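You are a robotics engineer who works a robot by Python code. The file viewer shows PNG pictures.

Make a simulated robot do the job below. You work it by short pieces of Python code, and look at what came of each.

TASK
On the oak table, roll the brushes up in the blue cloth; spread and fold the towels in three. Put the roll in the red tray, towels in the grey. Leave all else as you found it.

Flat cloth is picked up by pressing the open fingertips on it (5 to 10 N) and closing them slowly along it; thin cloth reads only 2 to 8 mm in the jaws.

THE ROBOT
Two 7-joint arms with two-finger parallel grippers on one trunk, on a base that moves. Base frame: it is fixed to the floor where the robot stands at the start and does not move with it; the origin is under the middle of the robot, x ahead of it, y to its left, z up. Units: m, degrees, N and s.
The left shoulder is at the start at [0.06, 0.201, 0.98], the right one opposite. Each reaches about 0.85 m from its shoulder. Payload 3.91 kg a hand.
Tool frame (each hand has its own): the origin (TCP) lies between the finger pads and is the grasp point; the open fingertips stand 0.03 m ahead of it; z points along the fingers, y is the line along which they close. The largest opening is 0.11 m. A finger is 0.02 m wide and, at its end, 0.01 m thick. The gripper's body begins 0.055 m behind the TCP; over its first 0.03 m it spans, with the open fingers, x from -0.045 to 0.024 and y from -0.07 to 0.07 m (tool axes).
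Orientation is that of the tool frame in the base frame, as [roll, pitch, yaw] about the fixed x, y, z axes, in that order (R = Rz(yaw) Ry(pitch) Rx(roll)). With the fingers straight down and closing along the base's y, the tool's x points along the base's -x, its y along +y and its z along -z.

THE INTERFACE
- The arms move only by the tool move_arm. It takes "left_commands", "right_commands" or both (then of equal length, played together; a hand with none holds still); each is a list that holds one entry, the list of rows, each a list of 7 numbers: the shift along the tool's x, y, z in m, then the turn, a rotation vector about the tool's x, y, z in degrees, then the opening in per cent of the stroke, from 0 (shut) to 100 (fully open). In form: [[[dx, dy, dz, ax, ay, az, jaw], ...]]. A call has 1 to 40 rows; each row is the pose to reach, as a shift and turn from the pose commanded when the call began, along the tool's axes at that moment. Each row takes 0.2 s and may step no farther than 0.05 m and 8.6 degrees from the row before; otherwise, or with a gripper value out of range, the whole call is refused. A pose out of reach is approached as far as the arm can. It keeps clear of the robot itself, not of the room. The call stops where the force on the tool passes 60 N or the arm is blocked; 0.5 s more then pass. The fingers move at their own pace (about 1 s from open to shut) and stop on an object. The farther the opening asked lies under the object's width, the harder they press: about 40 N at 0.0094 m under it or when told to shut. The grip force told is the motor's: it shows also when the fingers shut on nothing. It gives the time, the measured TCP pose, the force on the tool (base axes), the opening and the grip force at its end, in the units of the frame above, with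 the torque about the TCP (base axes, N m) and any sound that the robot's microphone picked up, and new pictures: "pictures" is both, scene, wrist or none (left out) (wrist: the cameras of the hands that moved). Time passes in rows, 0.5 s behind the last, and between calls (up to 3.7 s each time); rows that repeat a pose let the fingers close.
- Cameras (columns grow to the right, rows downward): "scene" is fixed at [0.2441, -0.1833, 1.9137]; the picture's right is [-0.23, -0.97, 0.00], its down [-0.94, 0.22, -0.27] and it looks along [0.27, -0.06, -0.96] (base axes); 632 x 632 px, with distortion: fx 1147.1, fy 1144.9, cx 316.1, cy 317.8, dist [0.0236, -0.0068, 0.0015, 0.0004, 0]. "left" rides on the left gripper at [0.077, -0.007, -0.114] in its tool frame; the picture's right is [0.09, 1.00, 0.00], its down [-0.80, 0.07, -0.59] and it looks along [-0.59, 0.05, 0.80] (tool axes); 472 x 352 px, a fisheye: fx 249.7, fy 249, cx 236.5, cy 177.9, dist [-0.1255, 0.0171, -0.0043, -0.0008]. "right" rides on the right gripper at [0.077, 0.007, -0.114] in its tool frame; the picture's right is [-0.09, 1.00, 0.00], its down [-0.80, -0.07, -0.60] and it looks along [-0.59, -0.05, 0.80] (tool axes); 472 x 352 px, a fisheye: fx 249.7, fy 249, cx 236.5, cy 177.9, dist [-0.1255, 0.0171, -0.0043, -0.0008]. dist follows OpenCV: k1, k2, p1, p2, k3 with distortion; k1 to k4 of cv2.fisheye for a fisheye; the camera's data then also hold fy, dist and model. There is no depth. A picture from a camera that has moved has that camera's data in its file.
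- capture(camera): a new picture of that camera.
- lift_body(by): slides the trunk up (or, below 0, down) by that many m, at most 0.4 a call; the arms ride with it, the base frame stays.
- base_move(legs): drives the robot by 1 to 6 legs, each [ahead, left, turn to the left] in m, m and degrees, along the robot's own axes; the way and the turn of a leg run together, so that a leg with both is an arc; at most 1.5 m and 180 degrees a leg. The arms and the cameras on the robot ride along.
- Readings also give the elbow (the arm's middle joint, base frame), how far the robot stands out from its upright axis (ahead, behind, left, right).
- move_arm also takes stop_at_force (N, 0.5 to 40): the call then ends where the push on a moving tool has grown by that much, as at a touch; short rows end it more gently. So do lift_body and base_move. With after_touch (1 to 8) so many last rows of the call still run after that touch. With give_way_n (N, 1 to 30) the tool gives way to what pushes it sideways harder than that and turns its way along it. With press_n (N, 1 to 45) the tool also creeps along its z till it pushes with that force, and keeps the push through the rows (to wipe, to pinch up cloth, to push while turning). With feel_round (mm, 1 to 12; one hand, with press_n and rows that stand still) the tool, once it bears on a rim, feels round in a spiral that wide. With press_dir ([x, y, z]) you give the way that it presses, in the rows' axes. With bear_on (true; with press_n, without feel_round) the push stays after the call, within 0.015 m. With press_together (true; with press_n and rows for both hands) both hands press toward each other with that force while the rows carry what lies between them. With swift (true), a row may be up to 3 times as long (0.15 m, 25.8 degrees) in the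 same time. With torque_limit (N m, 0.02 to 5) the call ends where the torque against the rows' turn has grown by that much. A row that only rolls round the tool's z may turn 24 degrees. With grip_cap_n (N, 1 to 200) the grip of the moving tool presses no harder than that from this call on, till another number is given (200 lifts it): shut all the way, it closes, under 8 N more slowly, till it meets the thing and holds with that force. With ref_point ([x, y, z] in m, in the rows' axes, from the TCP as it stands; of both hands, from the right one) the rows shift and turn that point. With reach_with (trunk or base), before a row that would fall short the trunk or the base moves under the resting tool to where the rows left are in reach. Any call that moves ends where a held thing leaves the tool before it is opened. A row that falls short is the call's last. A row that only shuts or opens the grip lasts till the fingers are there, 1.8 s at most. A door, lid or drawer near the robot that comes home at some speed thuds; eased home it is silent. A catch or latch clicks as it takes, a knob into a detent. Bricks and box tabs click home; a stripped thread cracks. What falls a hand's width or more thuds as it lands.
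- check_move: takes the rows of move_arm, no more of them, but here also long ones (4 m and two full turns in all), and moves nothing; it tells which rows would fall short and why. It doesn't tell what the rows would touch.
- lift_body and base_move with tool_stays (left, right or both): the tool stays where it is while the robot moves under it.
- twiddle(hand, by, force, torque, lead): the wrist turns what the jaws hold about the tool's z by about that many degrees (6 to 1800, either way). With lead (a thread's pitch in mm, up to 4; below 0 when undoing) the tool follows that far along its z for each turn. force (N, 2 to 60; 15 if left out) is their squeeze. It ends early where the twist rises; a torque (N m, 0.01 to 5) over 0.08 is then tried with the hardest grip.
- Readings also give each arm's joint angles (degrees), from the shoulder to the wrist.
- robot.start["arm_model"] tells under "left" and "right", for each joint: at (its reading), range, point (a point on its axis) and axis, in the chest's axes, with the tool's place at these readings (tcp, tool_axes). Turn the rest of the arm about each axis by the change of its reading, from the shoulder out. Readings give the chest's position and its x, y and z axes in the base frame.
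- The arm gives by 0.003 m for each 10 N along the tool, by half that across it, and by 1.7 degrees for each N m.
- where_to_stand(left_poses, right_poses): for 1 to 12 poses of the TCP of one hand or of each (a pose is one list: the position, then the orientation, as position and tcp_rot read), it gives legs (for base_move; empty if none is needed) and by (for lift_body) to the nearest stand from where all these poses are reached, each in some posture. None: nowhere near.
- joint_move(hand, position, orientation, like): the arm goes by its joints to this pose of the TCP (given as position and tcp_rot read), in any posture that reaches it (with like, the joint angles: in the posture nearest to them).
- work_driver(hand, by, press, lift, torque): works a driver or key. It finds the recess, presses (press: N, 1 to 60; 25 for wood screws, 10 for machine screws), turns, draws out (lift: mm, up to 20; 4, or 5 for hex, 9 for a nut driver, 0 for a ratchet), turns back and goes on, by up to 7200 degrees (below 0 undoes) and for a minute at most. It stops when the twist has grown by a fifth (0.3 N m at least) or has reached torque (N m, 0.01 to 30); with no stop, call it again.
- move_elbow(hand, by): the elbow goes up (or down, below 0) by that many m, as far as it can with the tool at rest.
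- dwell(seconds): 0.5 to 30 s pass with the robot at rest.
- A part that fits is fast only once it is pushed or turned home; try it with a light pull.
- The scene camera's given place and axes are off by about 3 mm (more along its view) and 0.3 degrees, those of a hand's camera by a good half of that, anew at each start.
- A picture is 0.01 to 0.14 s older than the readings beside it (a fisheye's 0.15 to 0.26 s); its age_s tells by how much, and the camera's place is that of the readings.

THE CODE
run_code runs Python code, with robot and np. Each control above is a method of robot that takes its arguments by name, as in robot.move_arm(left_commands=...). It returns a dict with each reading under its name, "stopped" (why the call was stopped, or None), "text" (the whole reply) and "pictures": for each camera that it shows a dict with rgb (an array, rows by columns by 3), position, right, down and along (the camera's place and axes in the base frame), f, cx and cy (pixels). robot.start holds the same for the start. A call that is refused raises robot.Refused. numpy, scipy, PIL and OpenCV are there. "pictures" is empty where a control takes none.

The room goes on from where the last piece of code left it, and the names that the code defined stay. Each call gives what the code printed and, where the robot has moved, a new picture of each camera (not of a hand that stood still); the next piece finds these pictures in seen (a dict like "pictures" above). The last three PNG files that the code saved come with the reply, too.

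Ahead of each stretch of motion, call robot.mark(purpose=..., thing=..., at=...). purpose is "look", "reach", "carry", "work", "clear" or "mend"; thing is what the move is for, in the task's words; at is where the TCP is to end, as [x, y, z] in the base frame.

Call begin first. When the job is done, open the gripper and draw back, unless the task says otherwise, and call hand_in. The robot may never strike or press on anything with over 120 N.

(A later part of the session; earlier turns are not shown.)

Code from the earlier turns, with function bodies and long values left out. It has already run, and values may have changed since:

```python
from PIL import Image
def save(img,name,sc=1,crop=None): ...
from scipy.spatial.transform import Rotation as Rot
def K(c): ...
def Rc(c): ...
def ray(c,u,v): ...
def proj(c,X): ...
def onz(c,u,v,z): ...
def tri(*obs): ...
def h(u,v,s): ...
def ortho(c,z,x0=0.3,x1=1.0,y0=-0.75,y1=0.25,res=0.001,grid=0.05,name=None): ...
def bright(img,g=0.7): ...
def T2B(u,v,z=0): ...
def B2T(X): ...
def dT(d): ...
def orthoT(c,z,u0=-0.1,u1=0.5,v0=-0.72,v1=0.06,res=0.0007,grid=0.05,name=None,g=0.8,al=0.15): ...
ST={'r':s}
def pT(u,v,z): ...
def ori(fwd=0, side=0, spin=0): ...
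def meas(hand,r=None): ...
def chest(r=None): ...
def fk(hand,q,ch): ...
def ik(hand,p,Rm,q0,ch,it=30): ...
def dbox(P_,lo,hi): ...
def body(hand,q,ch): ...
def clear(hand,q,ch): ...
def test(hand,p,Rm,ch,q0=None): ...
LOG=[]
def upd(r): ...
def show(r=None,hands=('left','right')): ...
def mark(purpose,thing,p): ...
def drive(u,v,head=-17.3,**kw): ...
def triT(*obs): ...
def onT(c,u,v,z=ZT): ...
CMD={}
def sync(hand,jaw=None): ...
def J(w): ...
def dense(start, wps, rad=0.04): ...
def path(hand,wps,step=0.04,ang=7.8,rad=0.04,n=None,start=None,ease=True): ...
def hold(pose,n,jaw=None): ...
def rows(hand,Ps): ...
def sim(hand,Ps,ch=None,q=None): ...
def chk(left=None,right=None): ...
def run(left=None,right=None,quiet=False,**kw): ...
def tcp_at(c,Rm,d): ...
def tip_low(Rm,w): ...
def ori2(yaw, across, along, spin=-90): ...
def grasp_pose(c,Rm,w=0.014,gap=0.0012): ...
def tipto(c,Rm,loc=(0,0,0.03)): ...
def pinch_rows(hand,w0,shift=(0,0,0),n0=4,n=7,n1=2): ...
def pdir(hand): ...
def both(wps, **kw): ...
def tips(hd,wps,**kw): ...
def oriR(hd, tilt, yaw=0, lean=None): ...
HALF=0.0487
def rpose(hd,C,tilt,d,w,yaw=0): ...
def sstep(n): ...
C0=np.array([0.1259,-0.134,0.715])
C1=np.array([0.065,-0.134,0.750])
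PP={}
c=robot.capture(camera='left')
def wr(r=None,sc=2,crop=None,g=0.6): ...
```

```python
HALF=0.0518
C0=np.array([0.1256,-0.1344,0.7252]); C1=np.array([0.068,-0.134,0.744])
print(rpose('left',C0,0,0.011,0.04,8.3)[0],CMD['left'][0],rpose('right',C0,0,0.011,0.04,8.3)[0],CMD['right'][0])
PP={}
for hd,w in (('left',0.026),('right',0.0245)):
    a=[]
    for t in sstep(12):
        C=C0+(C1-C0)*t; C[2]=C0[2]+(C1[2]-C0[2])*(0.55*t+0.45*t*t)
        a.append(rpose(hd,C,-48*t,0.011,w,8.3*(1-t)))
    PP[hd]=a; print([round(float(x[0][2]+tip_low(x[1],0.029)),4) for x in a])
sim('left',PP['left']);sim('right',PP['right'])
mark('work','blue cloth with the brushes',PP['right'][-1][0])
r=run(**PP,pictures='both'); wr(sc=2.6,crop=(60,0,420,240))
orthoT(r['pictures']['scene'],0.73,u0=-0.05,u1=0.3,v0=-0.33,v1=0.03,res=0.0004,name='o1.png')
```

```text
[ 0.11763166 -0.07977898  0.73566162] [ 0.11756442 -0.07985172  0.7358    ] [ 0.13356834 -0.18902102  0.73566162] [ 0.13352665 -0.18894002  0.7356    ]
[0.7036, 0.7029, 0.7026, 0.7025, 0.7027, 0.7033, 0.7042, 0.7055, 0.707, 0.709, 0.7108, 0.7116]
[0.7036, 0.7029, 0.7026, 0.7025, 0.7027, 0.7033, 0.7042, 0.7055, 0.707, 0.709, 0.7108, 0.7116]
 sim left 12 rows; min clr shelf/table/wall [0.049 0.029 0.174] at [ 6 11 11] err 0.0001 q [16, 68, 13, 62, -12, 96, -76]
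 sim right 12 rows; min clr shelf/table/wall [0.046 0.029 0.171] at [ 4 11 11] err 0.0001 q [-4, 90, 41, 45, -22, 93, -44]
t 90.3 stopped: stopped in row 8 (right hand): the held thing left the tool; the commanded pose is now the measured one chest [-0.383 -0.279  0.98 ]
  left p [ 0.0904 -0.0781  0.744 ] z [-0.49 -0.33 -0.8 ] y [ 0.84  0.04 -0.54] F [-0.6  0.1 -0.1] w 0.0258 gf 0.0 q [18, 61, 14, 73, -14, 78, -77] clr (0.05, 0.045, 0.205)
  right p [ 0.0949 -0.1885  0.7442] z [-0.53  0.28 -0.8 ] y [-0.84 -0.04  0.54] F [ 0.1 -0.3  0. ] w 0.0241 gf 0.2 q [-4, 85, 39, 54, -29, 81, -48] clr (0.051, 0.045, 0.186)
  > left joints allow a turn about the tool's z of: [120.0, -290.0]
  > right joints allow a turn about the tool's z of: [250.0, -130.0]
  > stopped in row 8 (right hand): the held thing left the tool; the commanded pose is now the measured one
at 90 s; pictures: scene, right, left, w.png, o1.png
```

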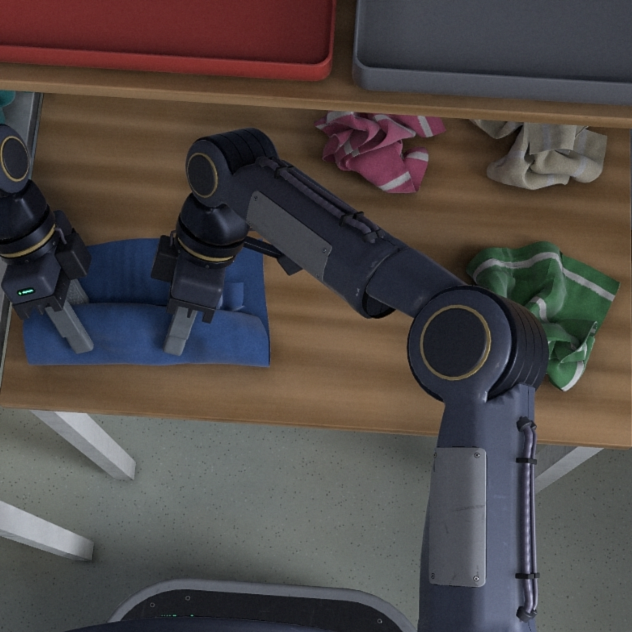

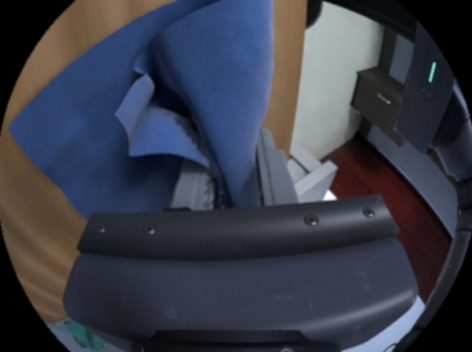

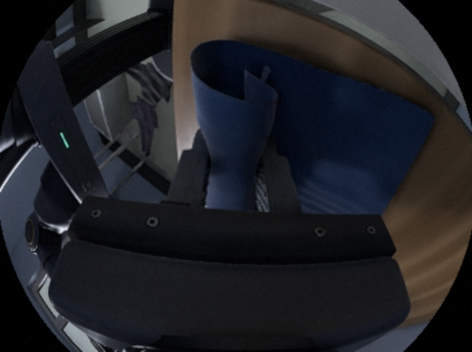

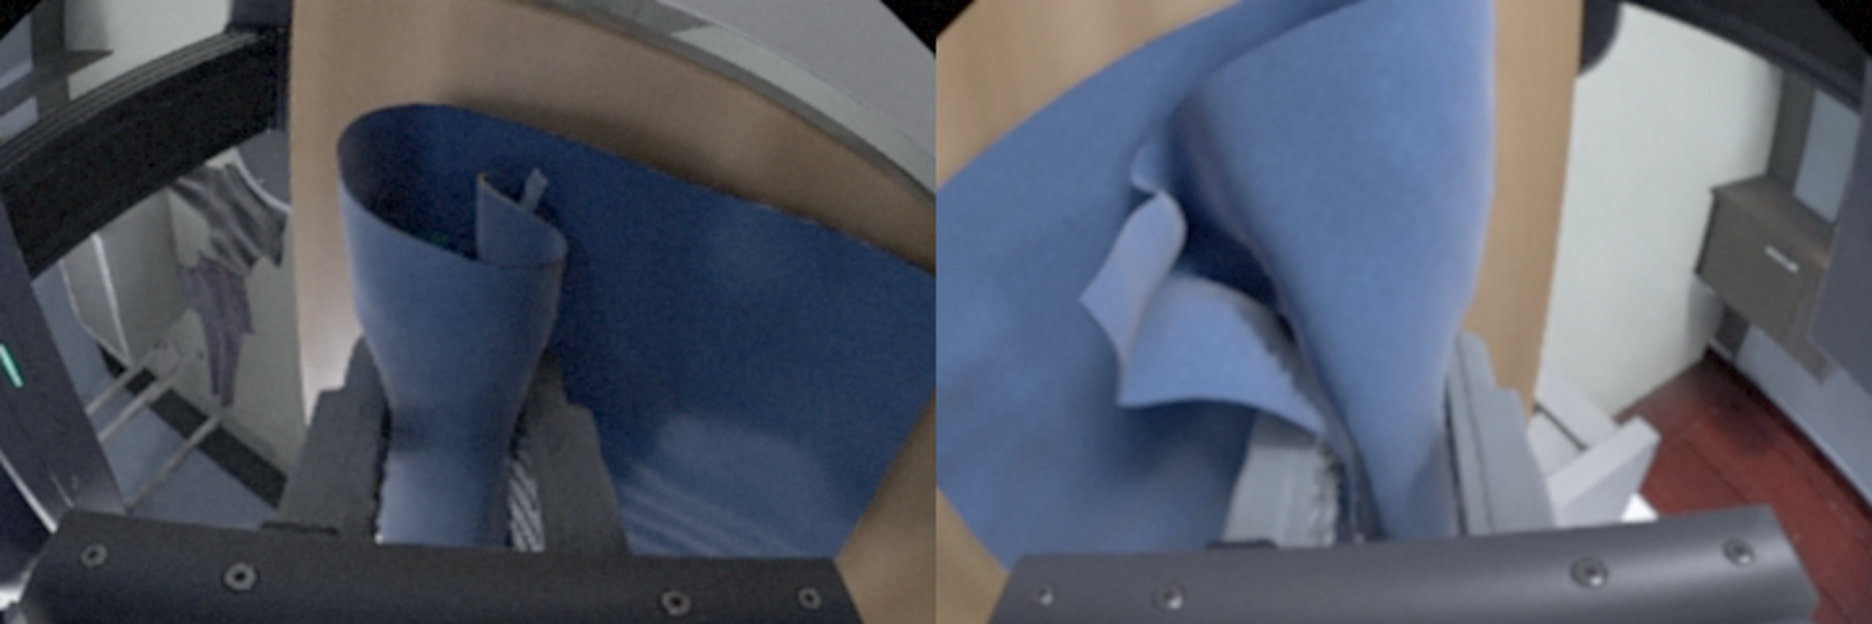

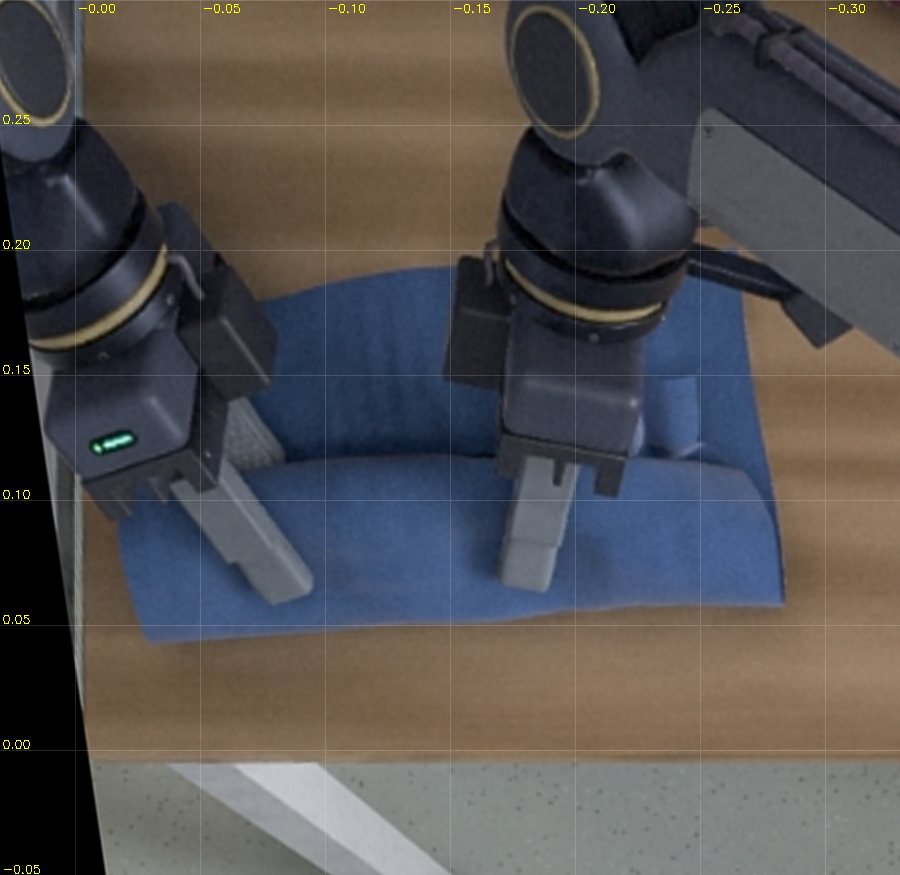

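```python
PP={}
for hd,v in (('left',-0.088),('right',-0.180)):
    p,Rm,j=CMD[hd]; R1_=oriR(hd,-42,2.5); R2_=oriR(hd,0,2)
    tip=p+Rm[:,2]*0.03
    PP[hd]=path(hd,[(tipto(tip+[0.016,0,0.005],R1_),R1_),(tipto(tip+[0.04,0,0.030],R1_),R1_),(tipto([0.095,v,0.765],R2_),R2_,J(0.012))],step=0.012,rad=0.01,n=14)
    print(tip)
sim('left',PP['left']);sim('right',PP['right'])
mark('mend','blue cloth with the brushes',PP['right'][-1][0])
r=run(**PP,pictures='both'); wr(sc=2.6,crop=(60,0,420,240))
orthoT(r['pictures']['scene'],0.712,u0=-0.05,u1=0.3,v0=-0.33,v1=0.03,res=0.0004,name='o1.png')
```

```text
[ 0.07558536 -0.08818919  0.71994259]
[ 0.07909213 -0.17997524  0.72019895]
 sim left 14 rows; min clr shelf/table/wall [0.009 0.037 0.14 ] at [7 1 5] err 0.0002 q [20, 40, 17, 99, -20, 42, -80]
 sim right 14 rows; min clr shelf/table/wall [0.009 0.037 0.127] at [8 1 5] err 0.0001 q [-6, 63, 33, 85, -44, 47, -35]
t 94.0 stopped: None chest [-0.383 -0.279  0.98 ]
  left p [ 0.0947 -0.0791  0.7938] z [ 0.01 -0.31 -0.95] y [ 1.    0.03 -0.  ] F [-0.1  0.1  0.3] w 0.0138 gf 0.1 q [20, 40, 17, 100, -20, 43, -80] clr (0.075, 0.139, 0.286)
  right p [ 0.0952 -0.1897  0.7939] z [-0.01  0.31 -0.95] y [-1.   -0.04 -0.  ] F [-0.   0.4 -0.1] w 0.0111 gf 0.0 q [-6, 63, 33, 85, -45, 47, -35] clr (0.057, 0.139, 0.283)
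  > left joints allow a turn about the tool's z of: [120.0, -310.0]
  > right joints allow a turn about the tool's z of: [270.0, -150.0]
at 94 s; pictures: scene, right, left, w.png, o1.png
```

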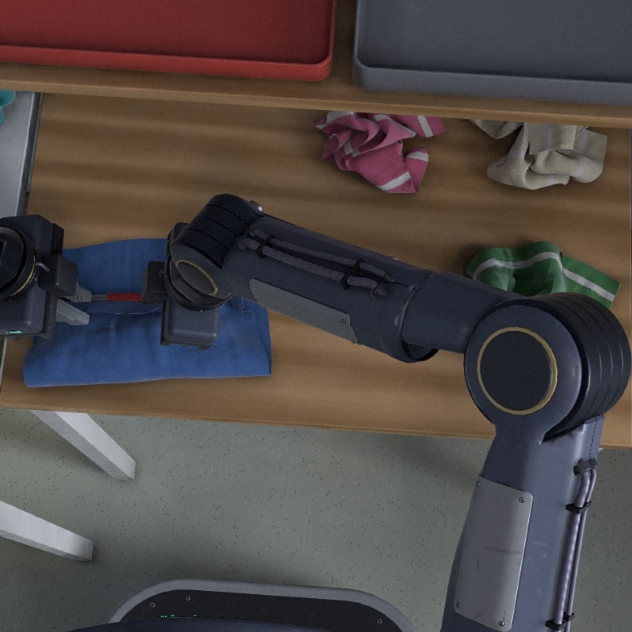

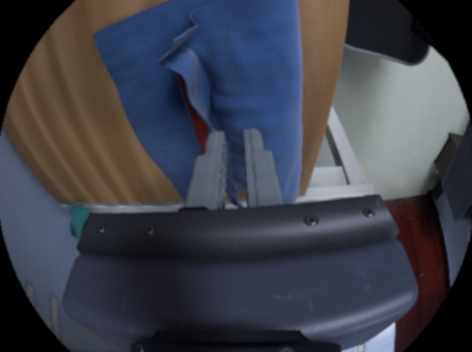

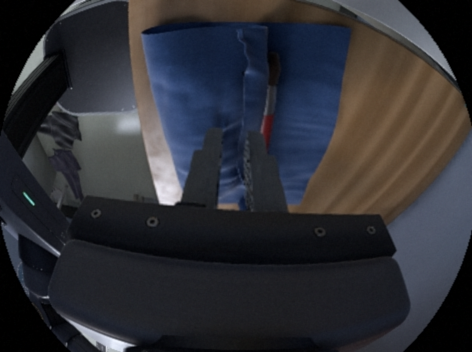

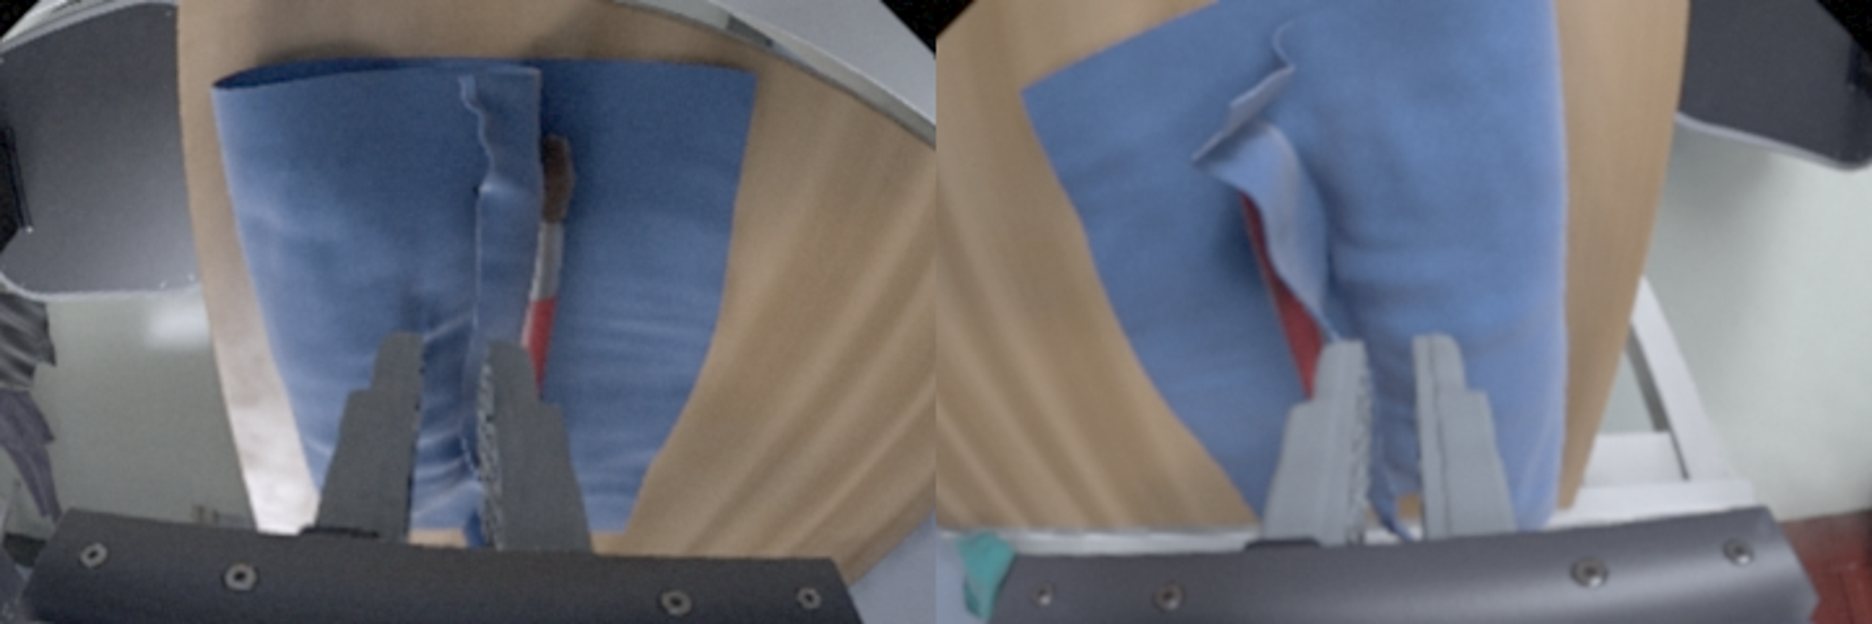

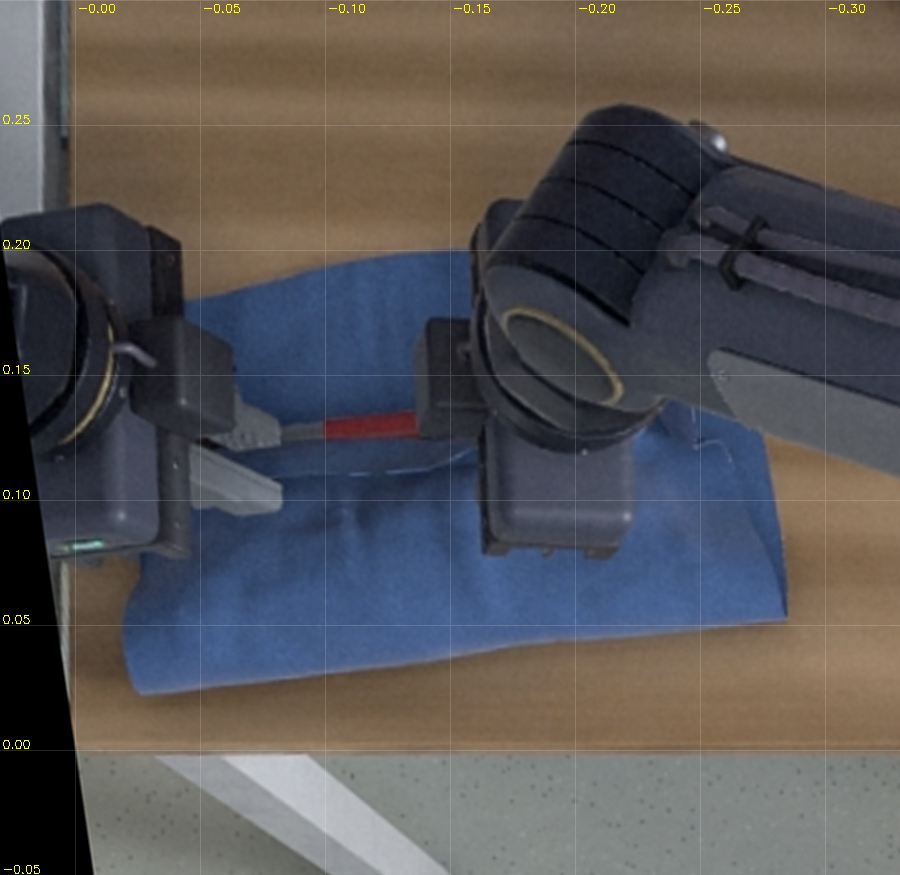

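```python
def enh(im,lo=1,hi=99.5):
    g=im.astype(float).mean(2); m=(im[...,2]>im[...,0]*1.25)
    a,b=np.percentile(g[m],[lo,hi]); return np.clip((im.astype(float)-a*0.6)/(b-a*0.6)*170,0,255).astype(np.uint8)
a=orthoT(seen['left'],0.714,u0=0.0,u1=0.22,v0=-0.30,v1=0.0,res=0.0004,grid=0.02,g=1,al=0.05)
b=orthoT(seen['right'],0.714,u0=0.0,u1=0.22,v0=-0.30,v1=0.0,res=0.0004,grid=0.02,g=1,al=0.05)
Image.fromarray(np.hstack([enh(a),enh(b)])).save('o2.png')
Image.fromarray(enh(orthoT(seen['scene'],0.714,u0=0.0,u1=0.22,v0=-0.30,v1=0.0,res=0.00025,grid=0.02,g=1,al=0.05))).save('o1.png')
```

```text
at 94 s; pictures: o2.png, o1.png
```

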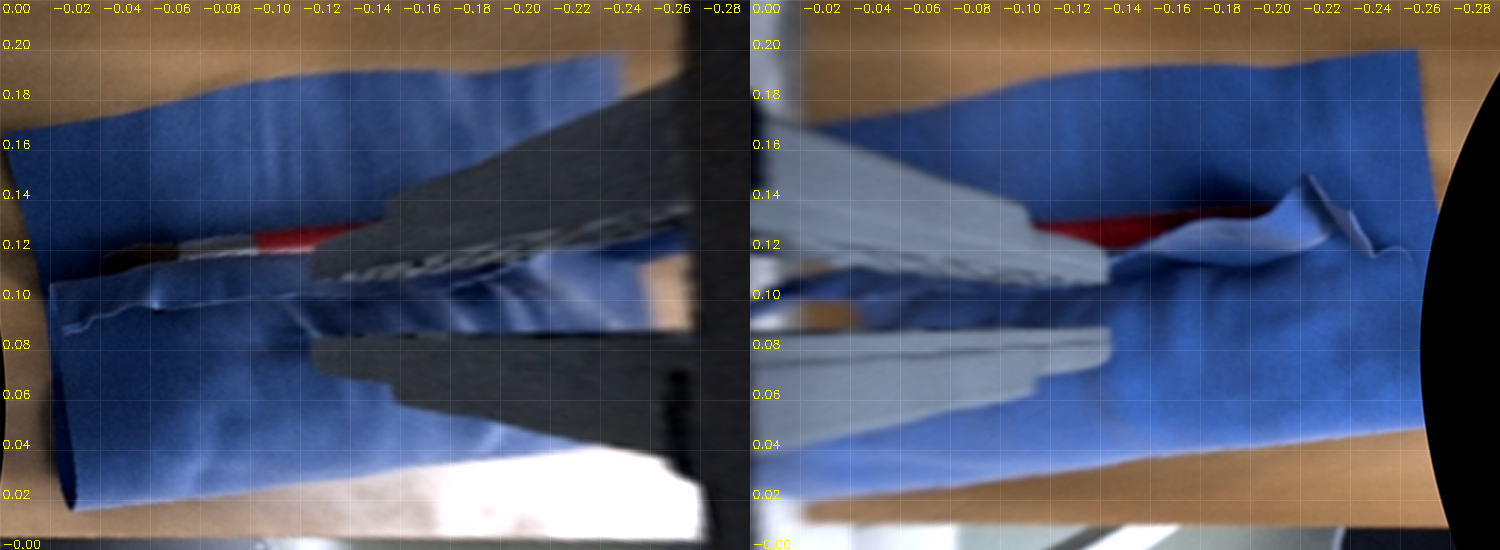

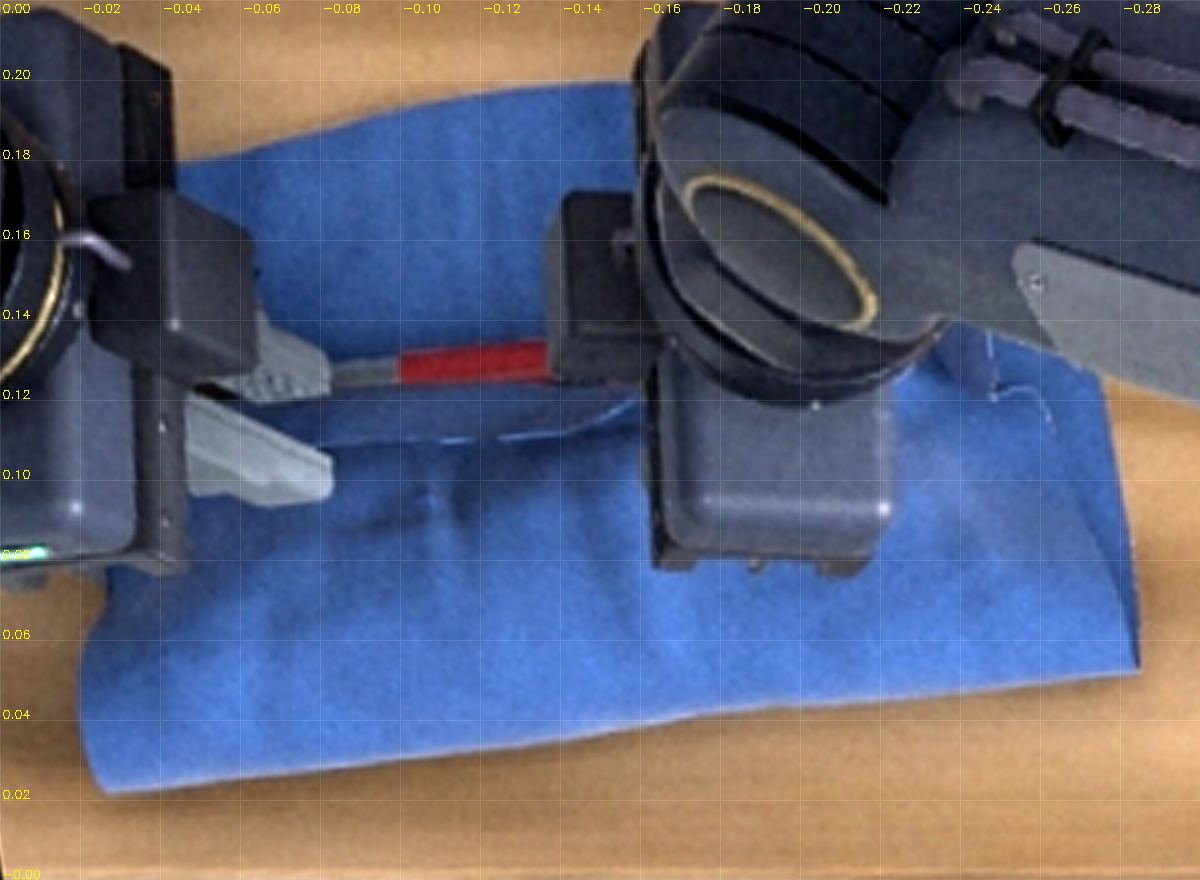

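```python
def sim(hand,Ps,ch=None,q=None,lim=0.012,quiet=False):
    ch=ch or chest(); q=np.array(ST['r'][hand+'_joint angles'] if q is None else q,float); cl=[];em=0
    for p,Rm,j in Ps:
        q,e=ik(hand,p,Rm,q,ch); cl.append(clear(hand,q,ch)); em=max(em,e)
    cl=np.array(cl)
    if not quiet: print(' sim',hand,len(Ps),'rows; min clr shelf/table/wall',cl.min(0),'at',cl.argmin(0),'err',round(em,4),'q',q.round().astype(int).tolist())
    if lim is not None: assert cl[:,0].min()>=lim and cl[:,2].min()>=0.01 and cl[:,1].min()>=0.004 and em<0.004,'path too tight'
    return q
Rl=oriR('left',0,8,8); Rr=oriR('right',0,5,10)
Pl=tips('left',[([0.100,-0.029,0.745],Rl,J(0.040)),([0.100,-0.029,0.7062],Rl)],step=0.02,rad=0.015,n=6)
Pr=tips('right',[([0.128,-0.238,0.765],Rr,J(0.052)),([0.128,-0.238,0.724],Rr)],step=0.02,rad=0.01,n=6)
sim('left',Pl);sim('right',Pr)
mark('reach','blue cloth',Pr[-1][0])
r=run(left=Pl,right=Pr,pictures='both'); wr(sc=3.6,crop=(110,40,370,230))
orthoT(r['pictures']['scene'],0.712,u0=-0.05,u1=0.3,v0=-0.33,v1=0.03,res=0.0004,name='o1.png')
```

```text
sim left 6 rows; min clr shelf/table/wall [0.074 0.087 0.276] at [0 5 3] err 0.0 q [17, 45, 7, 97, -28, 37, -72]
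 sim right 7 rows; min clr shelf/table/wall [0.024 0.104 0.248] at [3 6 4] err 0.0 q [-4, 67, 29, 80, -48, 52, -42]
t 95.8 stopped: None chest [-0.383 -0.279  0.98 ]
  left p [ 0.0995 -0.0248  0.7359] z [ 0.02 -0.14 -0.99] y [0.99 0.14 0.  ] F [-0.2 -0.1  0.4] w 0.0398 gf 0.0 q [17, 45, 7, 98, -28, 37, -72] clr (0.093, 0.087, 0.278)
  right p [ 0.1285 -0.2429  0.7532] z [-0.02  0.17 -0.99] y [-1.   -0.08  0.  ] F [-0.3  0.4 -0.2] w 0.0512 gf 0.1 q [-5, 67, 28, 80, -47, 52, -42] clr (0.046, 0.104, 0.249)
  > left joints allow a turn about the tool's z of: [120.0, -310.0]
  > right joints allow a turn about the tool's z of: [280.0, -140.0]
at 96 s; pictures: scene, right, left, w.png, o1.png
```

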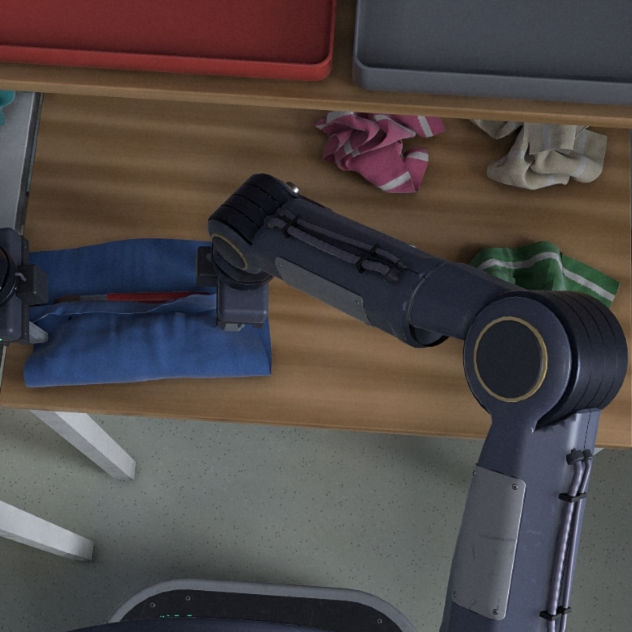

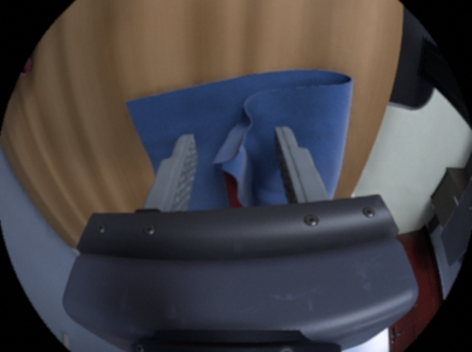

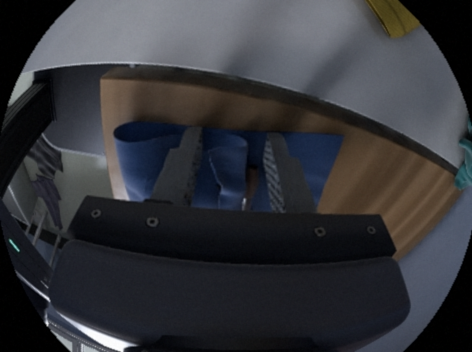

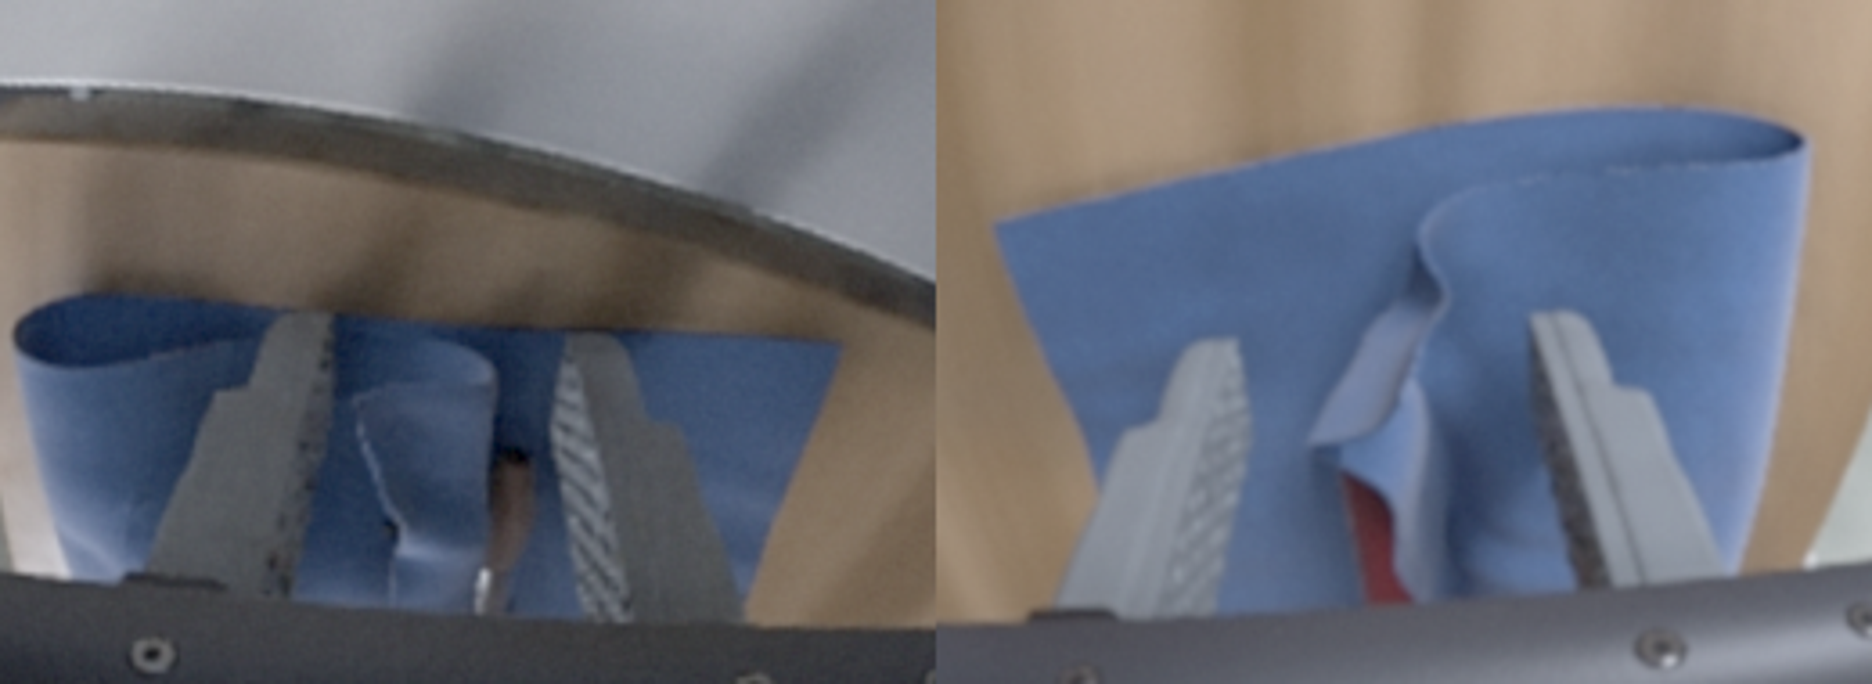

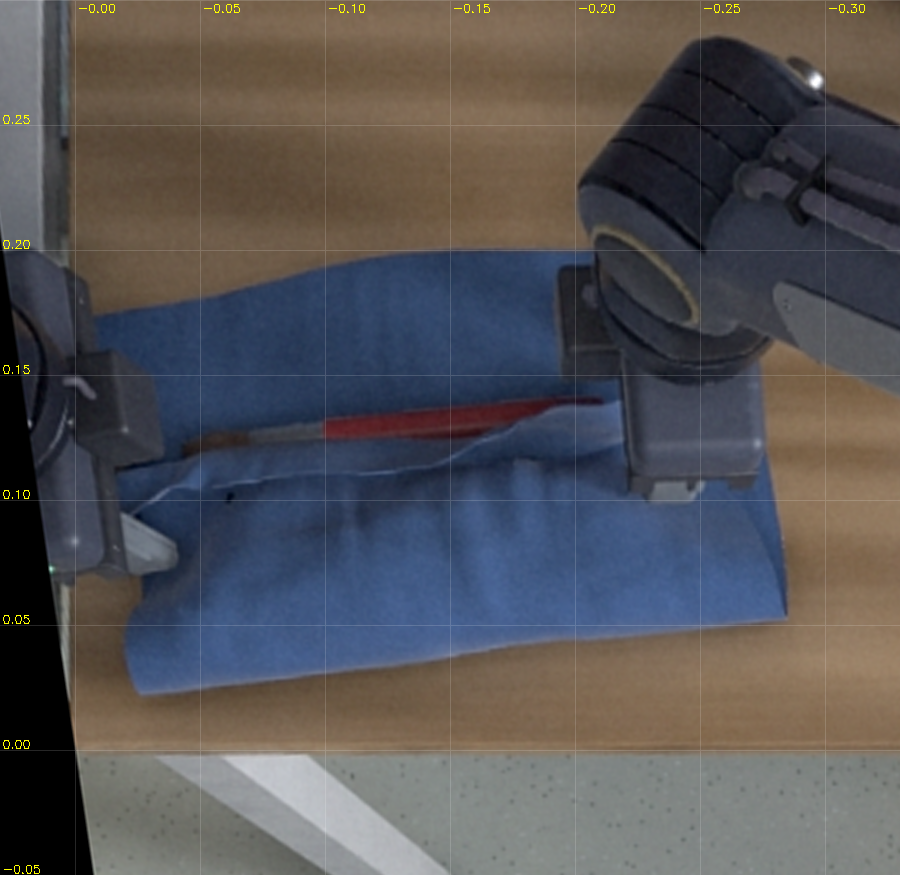

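```python
def cam_at(hd,rd,ref=None,refr=None):
    ref=ref or seen[hd]; refr=refr or ST['r']
    Ra=Rot.from_euler('xyz',refr[hd+'_tcp_rot'],degrees=True).as_matrix(); pa=np.array(refr[hd+'_position'])
    Rb_=Rot.from_euler('xyz',rd[hd+'_tcp_rot'],degrees=True).as_matrix(); pb=np.array(rd[hd+'_position'])
    c=dict(ref); M=Rb_@Ra.T
    c['position']=pb+M@(np.array(ref['position'])-pa)
    for k in ('right','down','along'): c[k]=M@np.array(ref[k])
    return c
print([l['time_s'] for l in LOG[-3:]]); show()
cR0=cam_at('right',LOG[-2]); cR1=seen['right']
print('ear tip',triT((cR0,159.6,60.8),(cR1,214.2,163.1)))
print('vertex',triT((cR0,196.9,26.2),(cR1,251.9,123.3)))
print('base corner',triT((cR0,60+(1022-936)/2.6,92/2.6),(cR1,110+(997-936)/3.6,40+227/3.6)))
cL0=cam_at('left',LOG[-2]); cL1=seen['left']
print('left hem corner',triT((cL0,60+462/2.6,80/2.6),(cL1,110+355/3.6,40+402/3.6)))
print('red tip',triT((cL0,60+556/2.6,138/2.6),(cL1,110+512/3.6,40+450/3.6)))
print('red end',onT(cR1,110+(1350-936)/3.6,40+475/3.6,0.712))
```

```text
[90.3, 94.0, 95.8]
t 95.8 stopped: None chest [-0.383 -0.279  0.98 ]
  left p [ 0.0995 -0.0248  0.7359] z [ 0.02 -0.14 -0.99] y [0.99 0.14 0.  ] F [-0.2 -0.1  0.4] w 0.0398 gf 0.0 q [17, 45, 7, 98, -28, 37, -72] clr (0.093, 0.087, 0.278)
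  right p [ 0.1285 -0.2429  0.7532] z [-0.02  0.17 -0.99] y [-1.   -0.08  0.  ] F [-0.3  0.4 -0.2] w 0.0512 gf 0.1 q [-5, 67, 28, 80, -47, 52, -42] clr (0.046, 0.104, 0.249)
  > left joints allow a turn about the tool's z of: [120.0, -310.0]
  > right joints allow a turn about the tool's z of: [280.0, -140.0]
ear tip (array([ 0.1413, -0.2343,  0.7386]), [0.0009, 0.0009])
vertex (array([ 0.1173, -0.2492,  0.7173]), [0.0006, 0.0006])
base corner (array([ 0.208 , -0.2625,  0.7009]), [0.0001, 0.0001])
left hem corner (array([ 0.0851, -0.021 ,  0.7307]), [0.002, 0.002])
red tip (array([ 0.1158, -0.0439,  0.7084]), [0.0006, 0.0006])
red end [ 0.13698453 -0.19907148  0.712     ]
at 96 s; pictures: none, as the robot has not moved
```

```python
PP={}
for hd,dp,w0 in (('left',[-0.001,0.001,0.006],0.04),('right',[0.001,0,-0.003],0.052)):
    p,Rm,_=CMD[hd]; q=p+np.array(dp)
    PP[hd]=[[q,Rm,J(w0*t)] for t in (0.85,0.65,0.45,0.25)]+hold([q,Rm,0.],2)
r=run(**PP,grip_cap_n=30,pictures='wrist'); wr(sc=3.6,crop=(110,40,370,230))
```

```text
t 103.3 stopped: None chest [-0.383 -0.279  0.98 ]
  left p [ 0.0982 -0.0237  0.7414] z [ 0.02 -0.14 -0.99] y [ 0.99  0.14 -0.  ] F [-0.3  0.1  0.3] w 0.0018 gf 32.9 q [18, 44, 7, 98, -28, 37, -73] clr (0.091, 0.093, 0.279)
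  right p [ 0.1292 -0.2436  0.7508] z [-0.02  0.17 -0.98] y [-1.   -0.08  0.  ] F [-0.4  0.2  0.1] w 0.0018 gf 39.3 q [-4, 67, 28, 80, -47, 52, -42] clr (0.047, 0.102, 0.249)
  > left joints allow a turn about the tool's z of: [120.0, -310.0]
  > right joints allow a turn about the tool's z of: [280.0, -140.0]
at 103 s; pictures: scene, right, left, w.png
```

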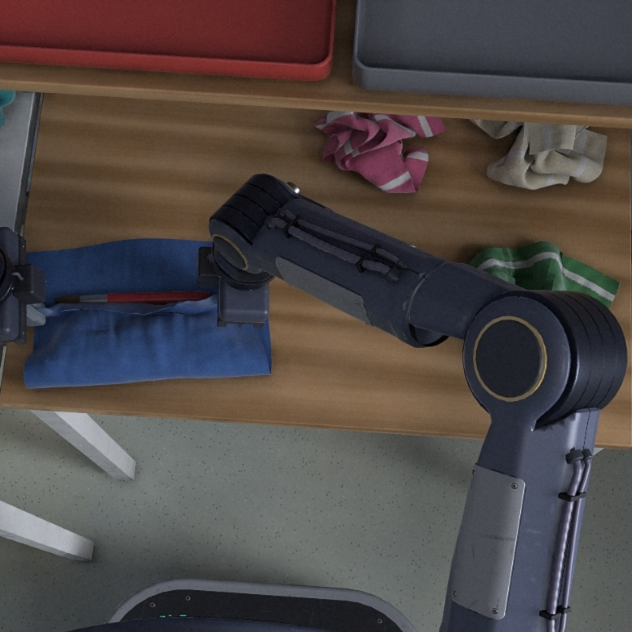

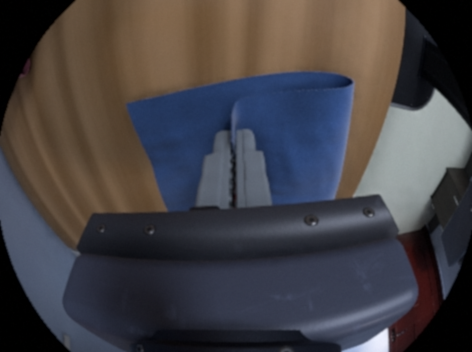

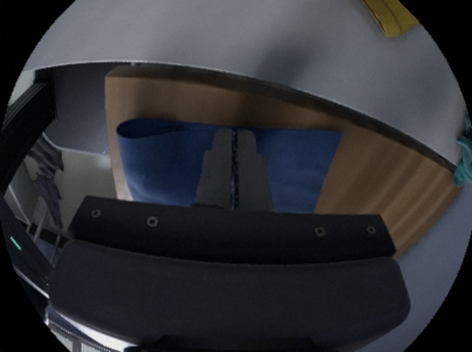

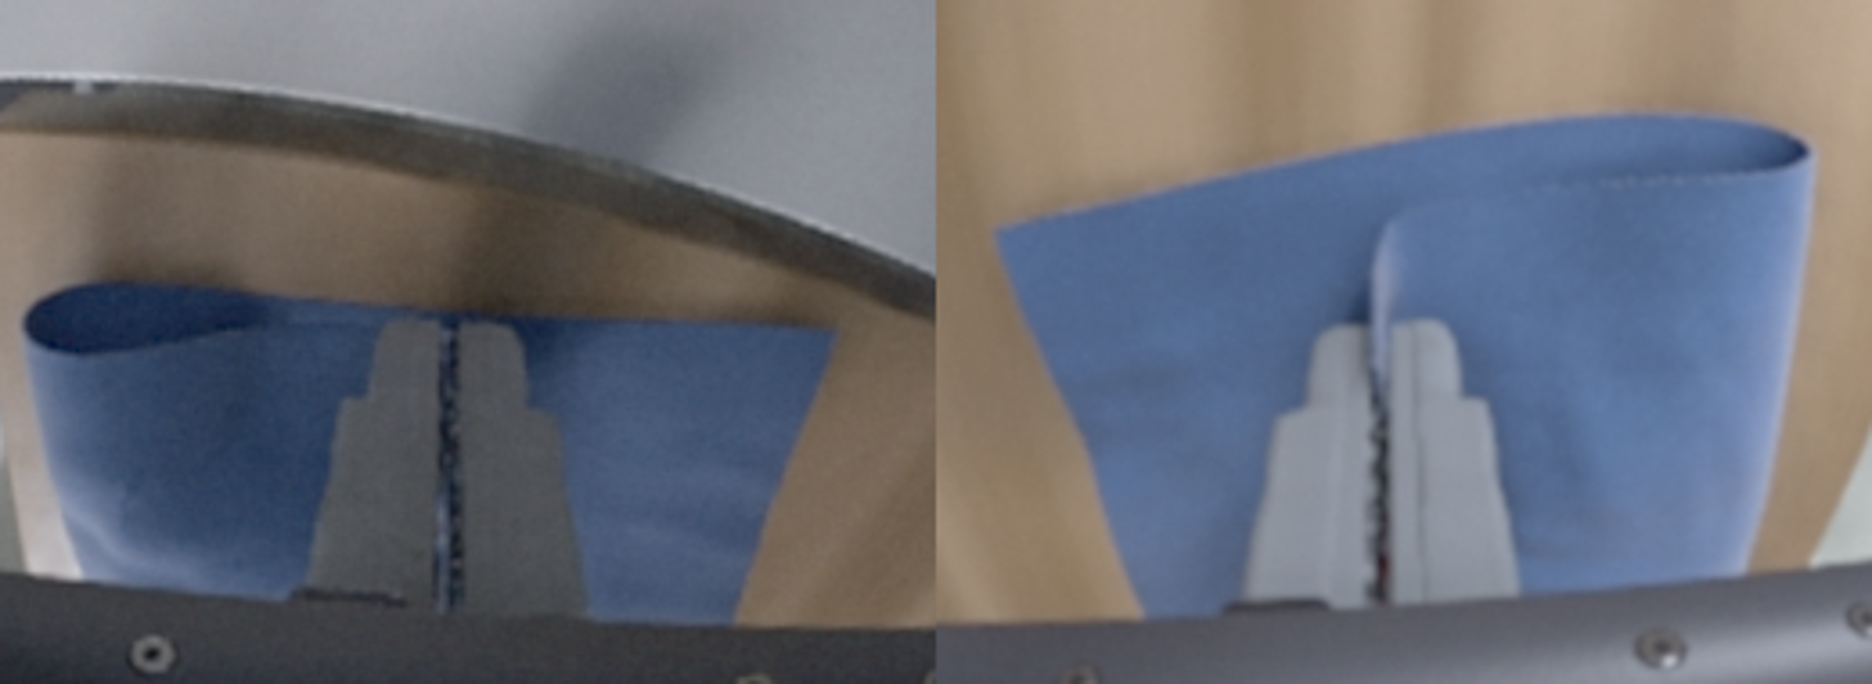

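```python
def tipof(hd): p,Rm,_=CMD[hd]; return p+Rm[:,2]*0.03
Rl=oriR('left',0,6.5,-4); Rr=oriR('right',0,6.5,-4)
Pl=tips('left',[([0.115,-0.026,0.728],oriR('left',0,7,4)),([0.142,-0.022,0.724],Rl),([0.143,-0.022,0.712],Rl)],step=0.009,rad=0.008,n=10)
Pr=tips('right',[([0.143,-0.240,0.730],oriR('right',0,6,5)),([0.168,-0.243,0.724],Rr),([0.169,-0.243,0.712],Rr)],step=0.009,rad=0.008,n=10)
sim('left',Pl);sim('right',Pr)
mark('work','blue cloth',Pr[-1][0])
r=run(left=Pl+hold(Pl[-1],2),right=Pr+hold(Pr[-1],2),pictures='both'); wr(sc=3.6,crop=(110,40,370,230))
orthoT(r['pictures']['scene'],0.712,u0=-0.05,u1=0.3,v0=-0.33,v1=0.03,res=0.0004,name='o1.png')
```

```text
sim left 10 rows; min clr shelf/table/wall [0.043 0.094 0.231] at [7 9 9] err 0.0002 q [6, 51, 0, 87, -35, 46, -64]
 sim right 10 rows; min clr shelf/table/wall [0.021 0.094 0.209] at [6 9 9] err 0.0001 q [-13, 74, 23, 63, -50, 65, -44]
t 105.8 stopped: None chest [-0.383 -0.279  0.98 ]
  left p [ 0.143  -0.0235  0.7421] z [-0.    0.07 -1.  ] y [0.99 0.12 0.  ] F [-0.1 -0.3  0.6] w 0.0018 gf 33.4 q [6, 50, 0, 88, -35, 45, -64] clr (0.049, 0.094, 0.233)
  right p [ 0.169  -0.2401  0.7415] z [ 0.01 -0.07 -1.  ] y [-0.99 -0.11 -0.01] F [-0.2  0.7 -0.1] w 0.0018 gf 39.5 q [-14, 74, 22, 64, -50, 65, -44] clr (0.031, 0.093, 0.211)
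  > left joints allow a turn about the tool's z of: [120.0, -300.0]
  > right joints allow a turn about the tool's z of: [260.0, -130.0]
at 106 s; pictures: scene, right, left, w.png, o1.png
```

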